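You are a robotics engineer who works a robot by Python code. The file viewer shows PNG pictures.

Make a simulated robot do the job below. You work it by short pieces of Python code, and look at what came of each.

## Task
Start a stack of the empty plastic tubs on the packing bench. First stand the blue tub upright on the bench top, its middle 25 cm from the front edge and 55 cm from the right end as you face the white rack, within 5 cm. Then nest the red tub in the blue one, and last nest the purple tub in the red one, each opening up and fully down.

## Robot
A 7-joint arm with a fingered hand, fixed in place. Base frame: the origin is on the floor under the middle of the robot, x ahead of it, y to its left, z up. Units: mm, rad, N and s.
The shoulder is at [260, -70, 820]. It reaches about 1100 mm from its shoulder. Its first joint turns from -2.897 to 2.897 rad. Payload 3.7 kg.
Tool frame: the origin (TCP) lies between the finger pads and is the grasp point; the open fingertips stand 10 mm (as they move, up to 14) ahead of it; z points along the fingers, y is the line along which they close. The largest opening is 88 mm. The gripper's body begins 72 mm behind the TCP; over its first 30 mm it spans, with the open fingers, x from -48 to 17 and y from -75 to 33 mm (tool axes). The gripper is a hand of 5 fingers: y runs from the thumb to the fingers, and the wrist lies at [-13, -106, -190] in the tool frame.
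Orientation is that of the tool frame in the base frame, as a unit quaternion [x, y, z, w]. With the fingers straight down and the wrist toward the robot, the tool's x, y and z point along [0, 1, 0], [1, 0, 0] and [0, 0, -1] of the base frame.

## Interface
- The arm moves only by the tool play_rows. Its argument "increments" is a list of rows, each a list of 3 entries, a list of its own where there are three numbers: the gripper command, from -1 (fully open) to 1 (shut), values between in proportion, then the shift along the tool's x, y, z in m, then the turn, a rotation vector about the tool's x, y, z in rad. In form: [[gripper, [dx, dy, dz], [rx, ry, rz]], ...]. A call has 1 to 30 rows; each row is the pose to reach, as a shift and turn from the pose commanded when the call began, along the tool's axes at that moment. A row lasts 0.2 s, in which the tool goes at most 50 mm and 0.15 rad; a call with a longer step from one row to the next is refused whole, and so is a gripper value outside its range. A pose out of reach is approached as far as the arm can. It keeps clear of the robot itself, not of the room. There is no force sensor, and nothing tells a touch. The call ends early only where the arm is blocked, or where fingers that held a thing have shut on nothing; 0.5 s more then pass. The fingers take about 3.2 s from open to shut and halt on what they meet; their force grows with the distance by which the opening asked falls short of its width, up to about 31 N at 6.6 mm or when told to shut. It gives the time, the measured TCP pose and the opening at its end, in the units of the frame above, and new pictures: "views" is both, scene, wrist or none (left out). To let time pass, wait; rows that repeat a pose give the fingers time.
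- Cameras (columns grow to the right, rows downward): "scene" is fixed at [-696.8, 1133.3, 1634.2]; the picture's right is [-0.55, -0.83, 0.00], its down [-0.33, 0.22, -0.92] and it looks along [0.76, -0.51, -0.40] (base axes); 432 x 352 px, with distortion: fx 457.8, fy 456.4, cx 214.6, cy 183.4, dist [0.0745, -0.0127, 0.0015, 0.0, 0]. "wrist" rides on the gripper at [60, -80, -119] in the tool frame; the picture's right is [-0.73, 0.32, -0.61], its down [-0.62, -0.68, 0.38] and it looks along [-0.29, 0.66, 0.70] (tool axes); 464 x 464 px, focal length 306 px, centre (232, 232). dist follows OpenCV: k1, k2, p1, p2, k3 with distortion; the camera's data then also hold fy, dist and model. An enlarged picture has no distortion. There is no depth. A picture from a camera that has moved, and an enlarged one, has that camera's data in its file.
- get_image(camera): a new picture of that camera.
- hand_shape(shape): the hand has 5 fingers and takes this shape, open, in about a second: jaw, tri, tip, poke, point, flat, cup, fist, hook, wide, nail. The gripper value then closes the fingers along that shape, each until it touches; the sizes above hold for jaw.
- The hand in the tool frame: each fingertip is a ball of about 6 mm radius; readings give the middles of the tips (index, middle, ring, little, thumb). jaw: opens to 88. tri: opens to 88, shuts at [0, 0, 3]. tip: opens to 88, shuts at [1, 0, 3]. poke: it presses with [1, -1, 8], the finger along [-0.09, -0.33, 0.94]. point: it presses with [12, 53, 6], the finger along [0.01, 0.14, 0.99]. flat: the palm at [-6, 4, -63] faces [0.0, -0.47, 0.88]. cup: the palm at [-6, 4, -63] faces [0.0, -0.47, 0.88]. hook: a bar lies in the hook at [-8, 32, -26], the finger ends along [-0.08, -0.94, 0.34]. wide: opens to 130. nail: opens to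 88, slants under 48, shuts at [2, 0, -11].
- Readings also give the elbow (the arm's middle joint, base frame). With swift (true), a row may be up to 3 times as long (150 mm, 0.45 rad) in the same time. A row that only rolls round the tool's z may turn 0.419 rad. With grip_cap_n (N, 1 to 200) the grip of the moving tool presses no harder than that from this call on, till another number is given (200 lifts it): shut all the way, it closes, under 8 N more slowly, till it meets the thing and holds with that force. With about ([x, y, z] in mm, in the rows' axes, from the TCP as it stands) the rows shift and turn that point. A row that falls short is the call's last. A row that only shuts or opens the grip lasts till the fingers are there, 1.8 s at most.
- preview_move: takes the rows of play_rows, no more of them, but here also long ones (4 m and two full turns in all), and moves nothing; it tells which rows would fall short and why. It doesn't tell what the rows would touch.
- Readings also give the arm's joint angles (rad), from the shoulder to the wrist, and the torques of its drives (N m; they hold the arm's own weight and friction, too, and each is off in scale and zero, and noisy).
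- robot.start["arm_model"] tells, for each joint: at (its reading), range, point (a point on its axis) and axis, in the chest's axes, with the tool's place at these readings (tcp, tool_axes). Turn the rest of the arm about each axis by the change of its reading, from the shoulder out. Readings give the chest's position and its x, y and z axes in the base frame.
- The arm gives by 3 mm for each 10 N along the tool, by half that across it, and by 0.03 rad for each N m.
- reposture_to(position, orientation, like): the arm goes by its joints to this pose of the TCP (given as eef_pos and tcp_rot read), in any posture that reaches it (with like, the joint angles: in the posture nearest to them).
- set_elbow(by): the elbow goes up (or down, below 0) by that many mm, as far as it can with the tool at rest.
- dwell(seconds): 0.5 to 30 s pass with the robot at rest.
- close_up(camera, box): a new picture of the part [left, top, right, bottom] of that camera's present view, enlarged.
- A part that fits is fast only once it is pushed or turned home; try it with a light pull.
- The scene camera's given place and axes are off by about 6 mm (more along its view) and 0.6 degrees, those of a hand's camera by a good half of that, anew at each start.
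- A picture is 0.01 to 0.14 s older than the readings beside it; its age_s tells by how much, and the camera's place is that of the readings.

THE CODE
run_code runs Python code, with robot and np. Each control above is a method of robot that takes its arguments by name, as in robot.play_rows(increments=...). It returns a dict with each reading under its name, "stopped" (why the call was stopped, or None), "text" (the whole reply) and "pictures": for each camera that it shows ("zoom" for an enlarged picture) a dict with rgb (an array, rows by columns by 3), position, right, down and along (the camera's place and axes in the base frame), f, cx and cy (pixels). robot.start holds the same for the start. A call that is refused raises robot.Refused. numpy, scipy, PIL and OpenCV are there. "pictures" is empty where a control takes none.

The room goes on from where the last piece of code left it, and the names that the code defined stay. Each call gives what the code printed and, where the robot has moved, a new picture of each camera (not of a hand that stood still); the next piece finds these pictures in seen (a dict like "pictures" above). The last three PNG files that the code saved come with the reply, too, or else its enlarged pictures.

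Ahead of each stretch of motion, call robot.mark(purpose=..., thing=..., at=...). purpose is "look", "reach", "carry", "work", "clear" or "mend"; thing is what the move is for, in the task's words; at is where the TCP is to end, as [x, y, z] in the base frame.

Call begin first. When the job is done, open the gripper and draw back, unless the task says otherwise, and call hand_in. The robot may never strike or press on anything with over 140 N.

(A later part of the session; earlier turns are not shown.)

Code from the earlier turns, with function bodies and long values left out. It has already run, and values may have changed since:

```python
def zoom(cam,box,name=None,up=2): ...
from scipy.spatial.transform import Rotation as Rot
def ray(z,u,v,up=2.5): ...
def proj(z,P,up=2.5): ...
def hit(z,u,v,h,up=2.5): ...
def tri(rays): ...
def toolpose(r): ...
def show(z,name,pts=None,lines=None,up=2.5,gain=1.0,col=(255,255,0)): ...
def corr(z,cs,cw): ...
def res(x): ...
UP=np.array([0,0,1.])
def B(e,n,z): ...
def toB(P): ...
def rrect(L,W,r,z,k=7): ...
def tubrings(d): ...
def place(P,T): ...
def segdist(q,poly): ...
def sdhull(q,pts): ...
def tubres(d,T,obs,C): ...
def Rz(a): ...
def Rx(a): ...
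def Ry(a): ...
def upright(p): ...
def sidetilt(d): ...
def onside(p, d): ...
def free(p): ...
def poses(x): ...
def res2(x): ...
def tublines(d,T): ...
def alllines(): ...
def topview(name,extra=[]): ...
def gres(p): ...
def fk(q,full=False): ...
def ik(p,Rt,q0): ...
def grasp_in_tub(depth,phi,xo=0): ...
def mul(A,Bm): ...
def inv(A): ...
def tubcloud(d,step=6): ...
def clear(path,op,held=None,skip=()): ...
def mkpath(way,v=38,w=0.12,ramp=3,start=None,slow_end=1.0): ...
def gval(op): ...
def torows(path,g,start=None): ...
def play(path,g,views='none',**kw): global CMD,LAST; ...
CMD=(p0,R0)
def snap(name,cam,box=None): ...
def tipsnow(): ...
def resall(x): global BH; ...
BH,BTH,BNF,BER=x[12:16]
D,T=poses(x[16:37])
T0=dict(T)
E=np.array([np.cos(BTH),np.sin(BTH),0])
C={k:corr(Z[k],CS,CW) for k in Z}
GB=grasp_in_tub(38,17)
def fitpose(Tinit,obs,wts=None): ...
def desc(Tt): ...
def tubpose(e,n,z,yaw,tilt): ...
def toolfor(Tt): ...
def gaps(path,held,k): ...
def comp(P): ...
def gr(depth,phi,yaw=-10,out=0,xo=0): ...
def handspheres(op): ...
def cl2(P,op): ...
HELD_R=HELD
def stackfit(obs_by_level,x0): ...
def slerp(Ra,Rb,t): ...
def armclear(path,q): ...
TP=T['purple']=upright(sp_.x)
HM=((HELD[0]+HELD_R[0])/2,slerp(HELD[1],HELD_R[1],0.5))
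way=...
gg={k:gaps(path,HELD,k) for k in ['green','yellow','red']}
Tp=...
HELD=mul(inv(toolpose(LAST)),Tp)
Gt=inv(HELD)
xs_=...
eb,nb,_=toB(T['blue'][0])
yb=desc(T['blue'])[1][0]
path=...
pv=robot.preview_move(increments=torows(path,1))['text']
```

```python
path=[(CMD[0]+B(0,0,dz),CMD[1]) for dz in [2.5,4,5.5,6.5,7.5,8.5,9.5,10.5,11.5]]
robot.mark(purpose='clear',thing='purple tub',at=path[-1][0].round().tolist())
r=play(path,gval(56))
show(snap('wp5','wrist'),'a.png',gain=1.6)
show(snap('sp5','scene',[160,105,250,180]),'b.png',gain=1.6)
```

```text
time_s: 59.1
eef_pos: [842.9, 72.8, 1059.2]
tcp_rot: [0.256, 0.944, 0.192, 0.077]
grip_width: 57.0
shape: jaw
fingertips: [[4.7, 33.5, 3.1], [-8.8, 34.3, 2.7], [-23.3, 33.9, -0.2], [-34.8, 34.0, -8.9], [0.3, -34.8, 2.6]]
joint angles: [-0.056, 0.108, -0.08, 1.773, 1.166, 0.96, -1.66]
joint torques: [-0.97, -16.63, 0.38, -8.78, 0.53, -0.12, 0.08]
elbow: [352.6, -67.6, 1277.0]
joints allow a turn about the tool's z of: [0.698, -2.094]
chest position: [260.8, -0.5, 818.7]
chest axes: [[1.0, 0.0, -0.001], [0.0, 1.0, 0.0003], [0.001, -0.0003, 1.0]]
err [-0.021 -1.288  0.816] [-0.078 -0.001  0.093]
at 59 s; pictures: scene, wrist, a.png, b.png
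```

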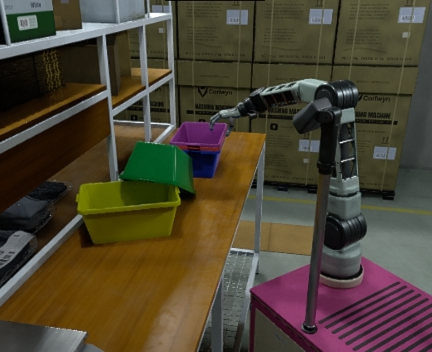

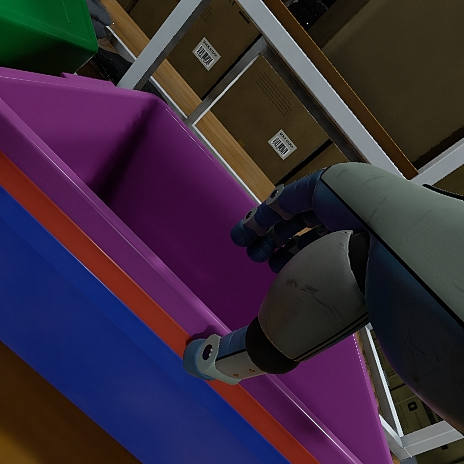

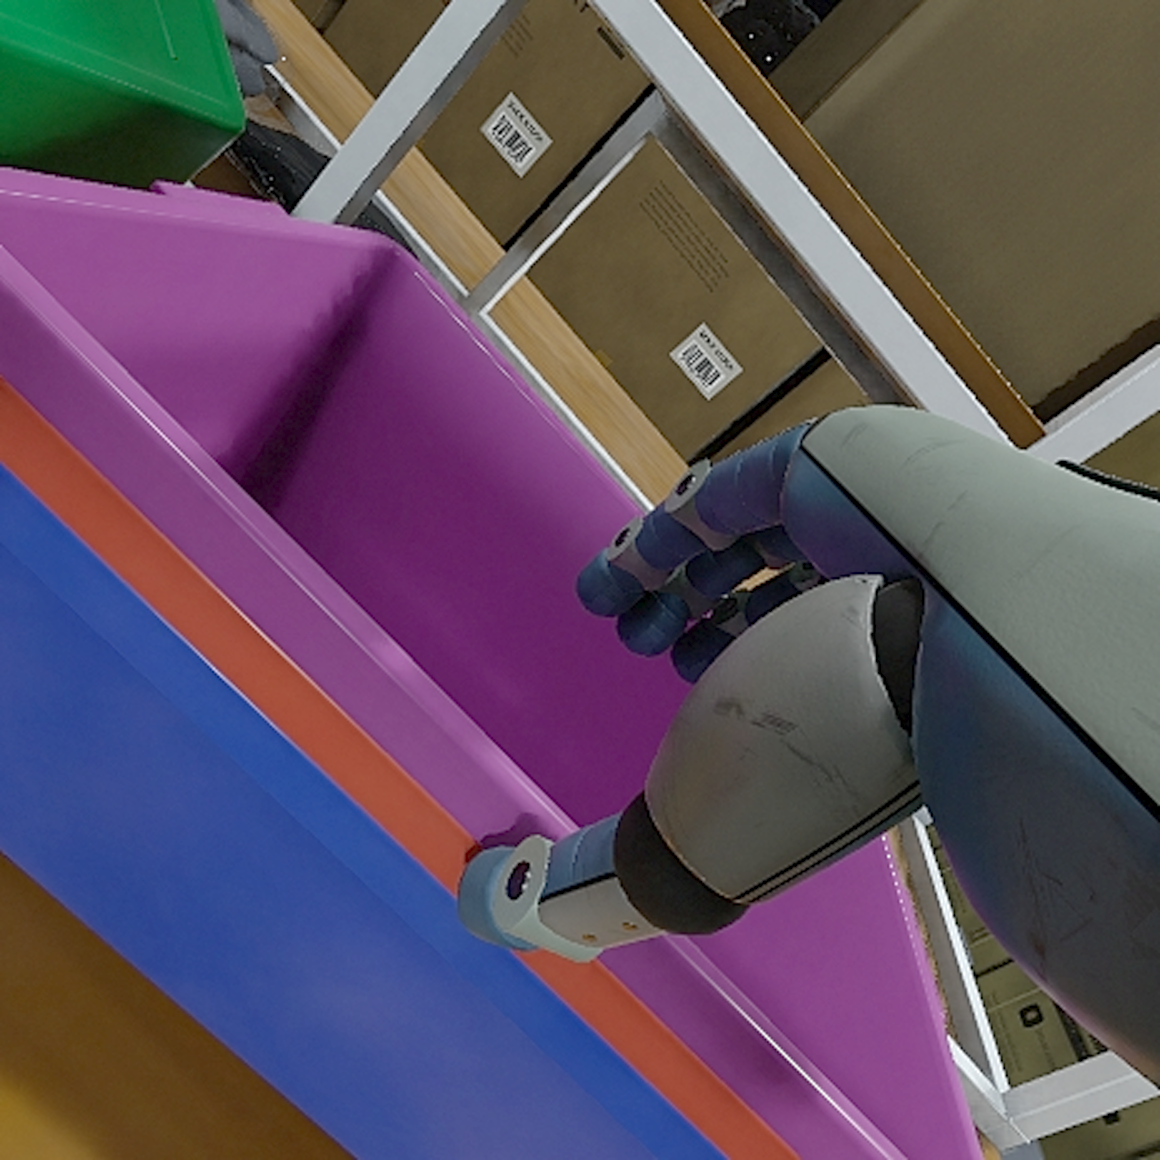

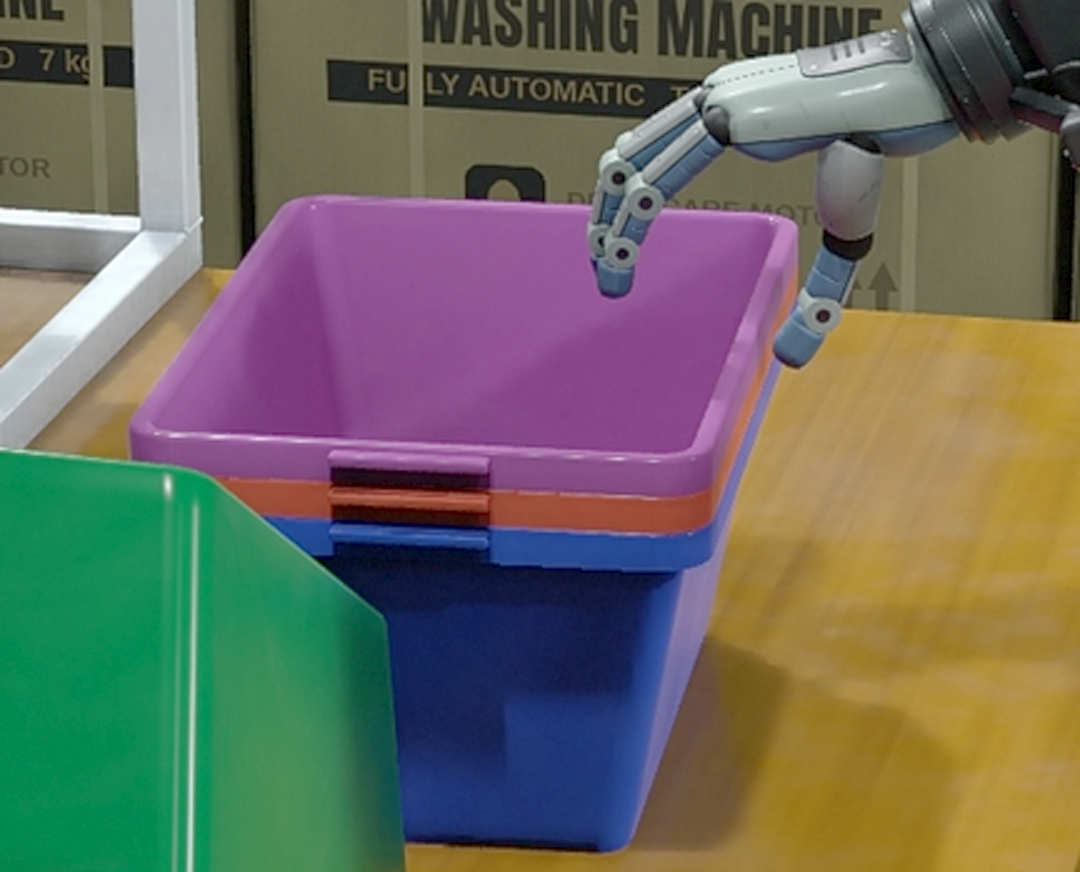

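```python
back=(CMD[0]+B(0,-20,14),CMD[1])
end=(CMD[0]+B(-5,-95,165),Rot.from_rotvec(E*-0.35).as_matrix()@CMD[1])
path=mkpath([back,end],v=28,ramp=3)
pv=robot.preview_move(increments=torows(path,-1))['text'];print(len(path),pv)
if pv.startswith('every'):
    robot.mark(purpose='clear',thing='purple tub',at=end[0].round().tolist())
    r=play(path,-1)
show(snap('wf','wrist'),'a.png',gain=1.6)
show(snap('sf','scene',[160,105,250,180]),'b.png',gain=1.6)
show(snap('sg','scene',[68,130,208,250]),'c.png',None,tublines(D,T0['green'])+tublines(D,T0['yellow']),gain=1.4)
```

```text
10 every row is in reach
fingertips at the last pose, as now bent (base frame): [[786.0, 42.0, 1224.0], [798.0, 35.0, 1224.0], [810.0, 27.0, 1226.0], [820.0, 20.0, 1236.0], [754.0, -20.0, 1219.0]]
time_s: 61.6
eef_pos: [772.1, 7.7, 1225.1]
tcp_rot: [0.267, 0.963, 0.042, -0.01]
grip_width: 83.3
shape: jaw
fingertips: [[6.0, 50.8, 2.3], [-8.5, 48.6, 3.2], [-22.6, 50.0, 0.3], [-35.7, 47.1, -15.7], [-0.3, -49.6, 0.6]]
joint angles: [-0.03, 0.063, -0.112, 1.307, 0.663, 1.463, -1.065]
joint torques: [-0.4, -14.8, -0.11, -8.4, 0.57, -0.28, 0.03]
elbow: [330.5, -73.0, 1282.2]
joints allow a turn about the tool's z of: [2.618, -0.873]
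chest position: [260.8, -0.6, 818.7]
chest axes: [[1.0, 0.0, -0.001], [0.0, 1.0, 0.0003], [0.001, -0.0003, 1.0]]
err [ 0.956 -2.384  1.716] [-0.117  0.137  0.171]
at 62 s; pictures: scene, wrist, a.png, b.png, c.png
```

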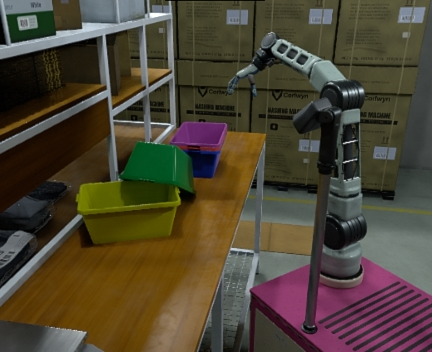

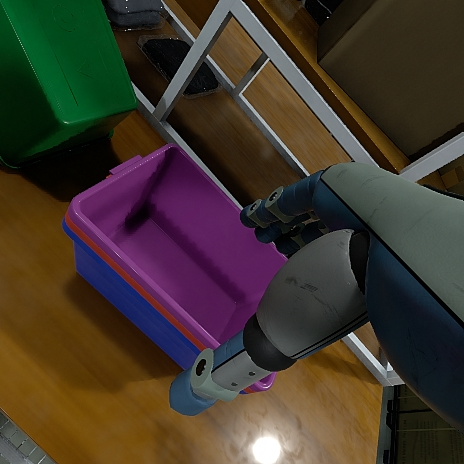

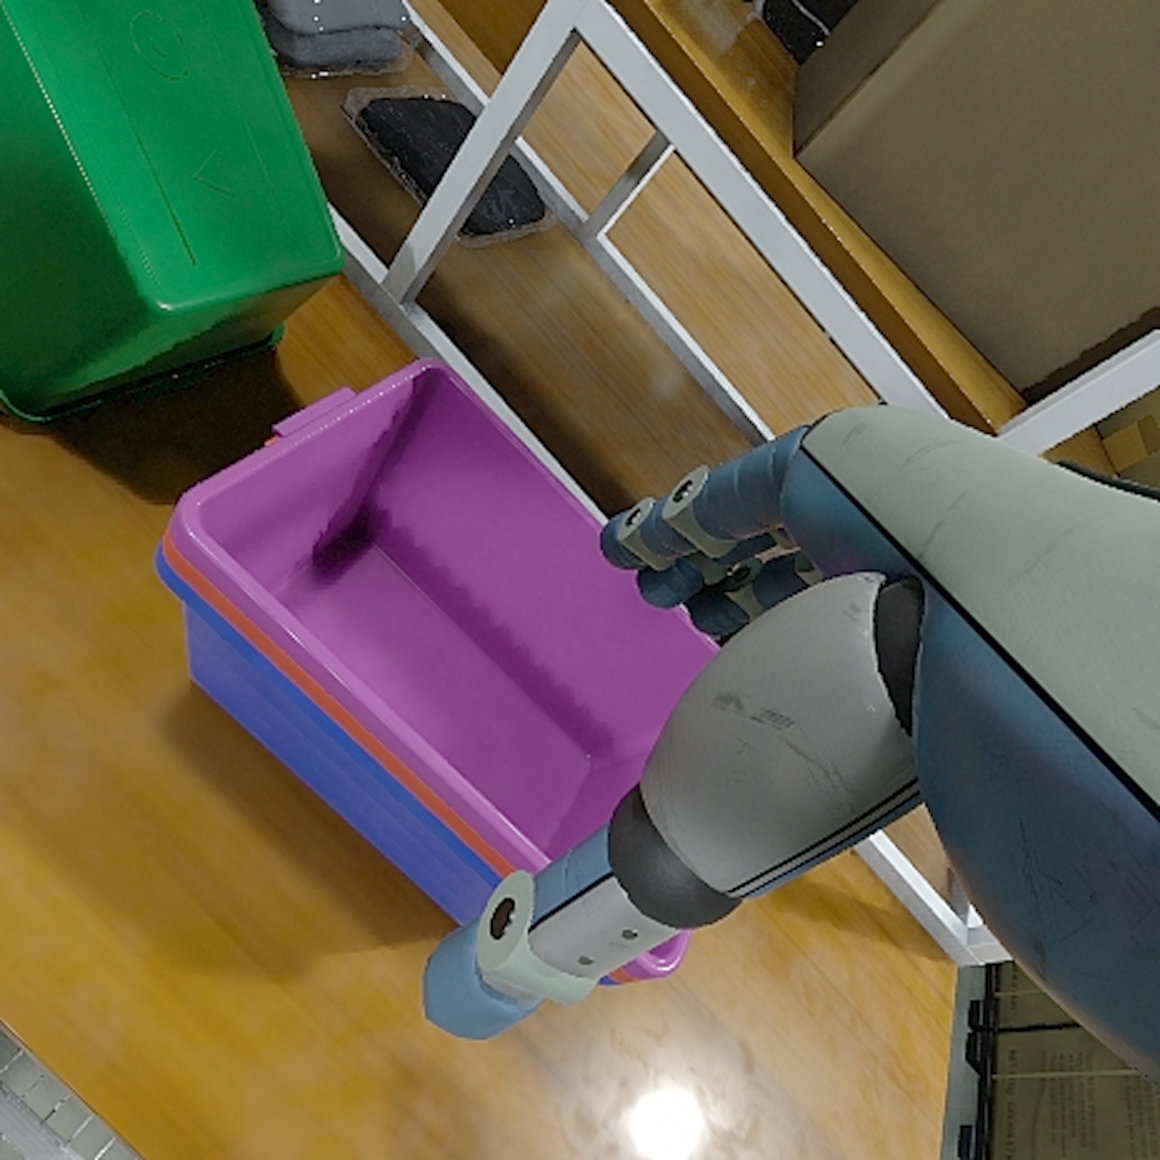

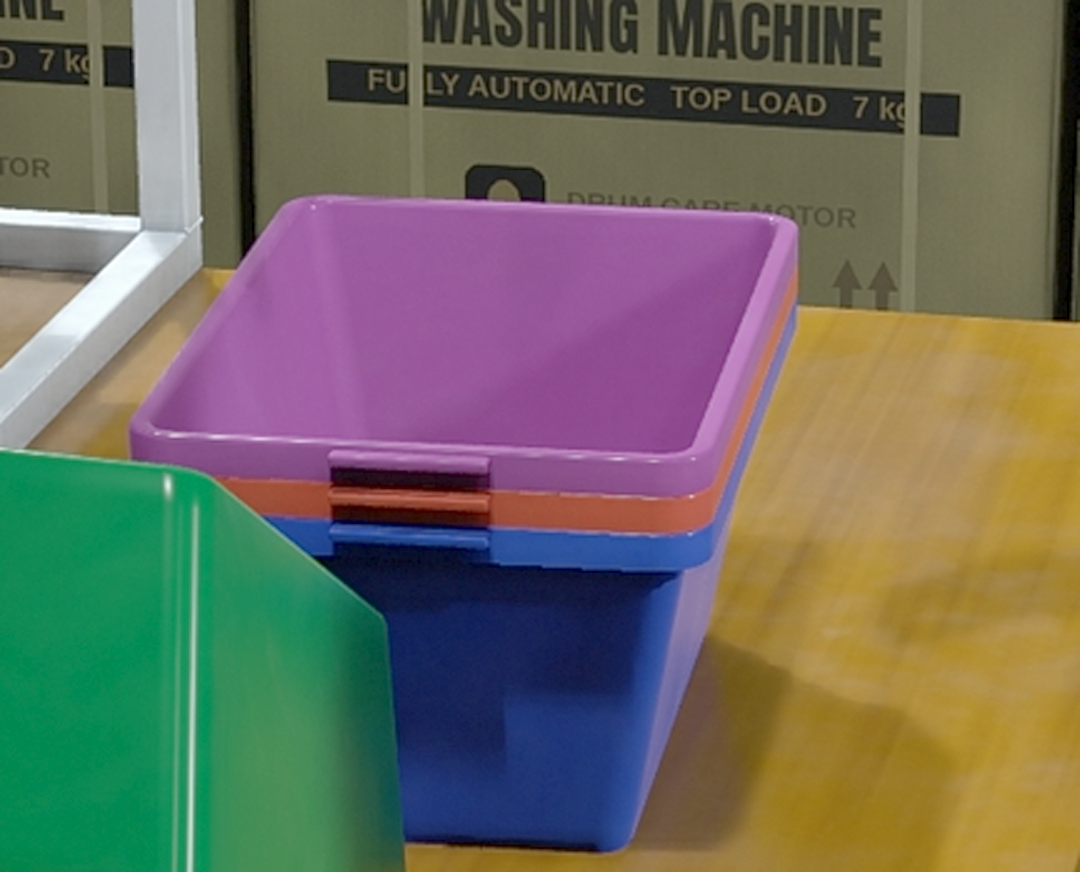

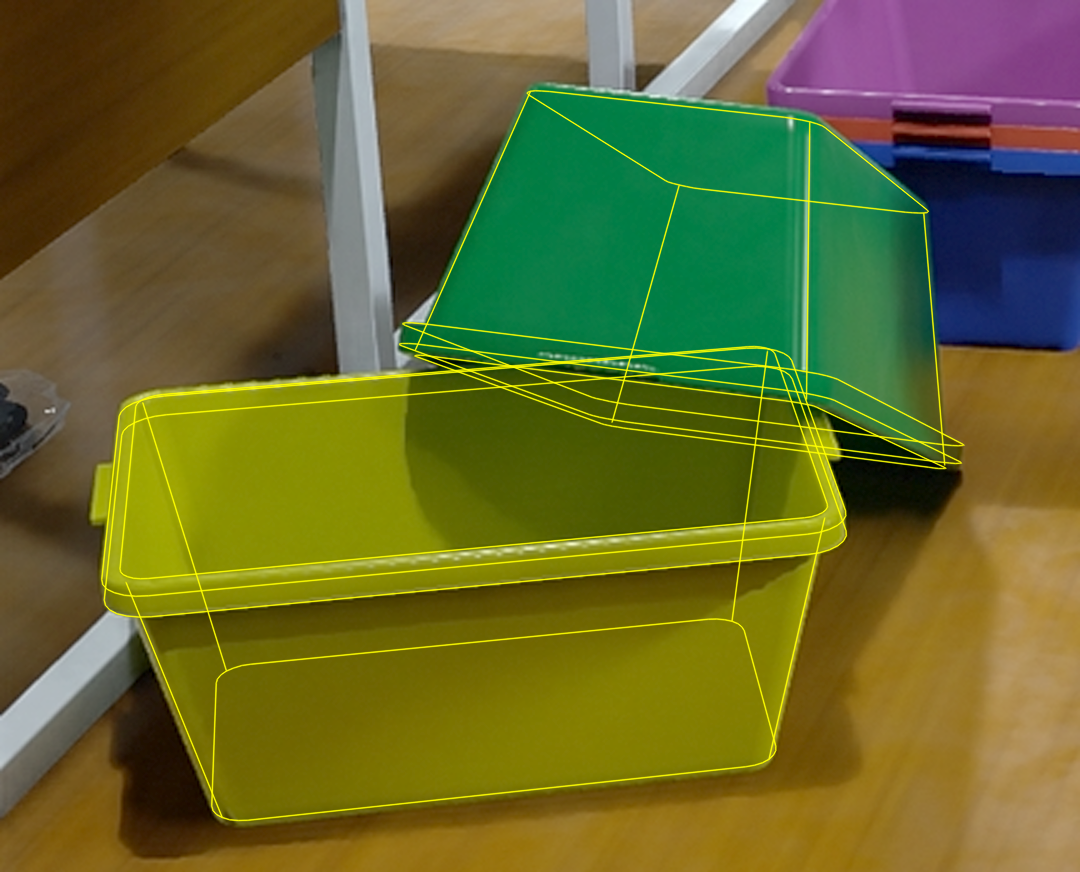

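```python
xf=stackfit({0:[('sf','body',[(722,570),(708,632),(670,742),(633,843),(600,851),(420,842)]),('sf','lip',[(540,565),(660,572),(708,556)]),('wf','body',[(185,610),(190,672),(300,778),(450,915)])],
1:[('sf','lip',[(290,518),(540,531),(660,536)])],
2:[('sf','rim',[(310,195),(500,200),(760,213),(797,230),(260,232),(190,335),(135,415)]),('sf','lip',[(260,479),(540,492),(660,497)]),('wf','rim',[(190,490),(260,450),(410,363),(440,363),(520,442),(598,521),(680,965)])]},[544,728,3.2,14,28])
print('from front',xf[1]-BNF,'from right end',BER-xf[0],'rises',xf[3:])
print('edges in the last wrist picture',toB(hit(C['wf'],0,1018,BH)),toB(hit(C['wf'],140,1158,BH)),toB(hit(C['wf'],958,968,BH)),toB(hit(C['wf'],944,1158,BH)))
```

```text
[542.142 728.528   3.211  13.979  27.996] 183.98156365858262 [-0.1  0.1 -0.   0.3 -1.9 -1.8 -1.5 -0.9 -3.1 -0.1  0.7  0.9  0.9 -0.2
  0.2  0.   0.4  0.5 -0.4 -0.2  2.1  1.6  1.4  0.2  0.1 -0.   0.3  0.2
  1.  -2.1 -2.6 -1.5 -0.1]
from front 235.30299751444807 from right end 554.6976488041095 rises [13.979 27.996]
edges in the last wrist picture [507.672 491.491 887.821] [593.42  490.431 887.821] [1097.546  997.948  887.821] [1102.859  822.868  887.821]
at 62 s; pictures: none, as the robot has not moved
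```

Request:
hand_in()

```text
Handed in.
```

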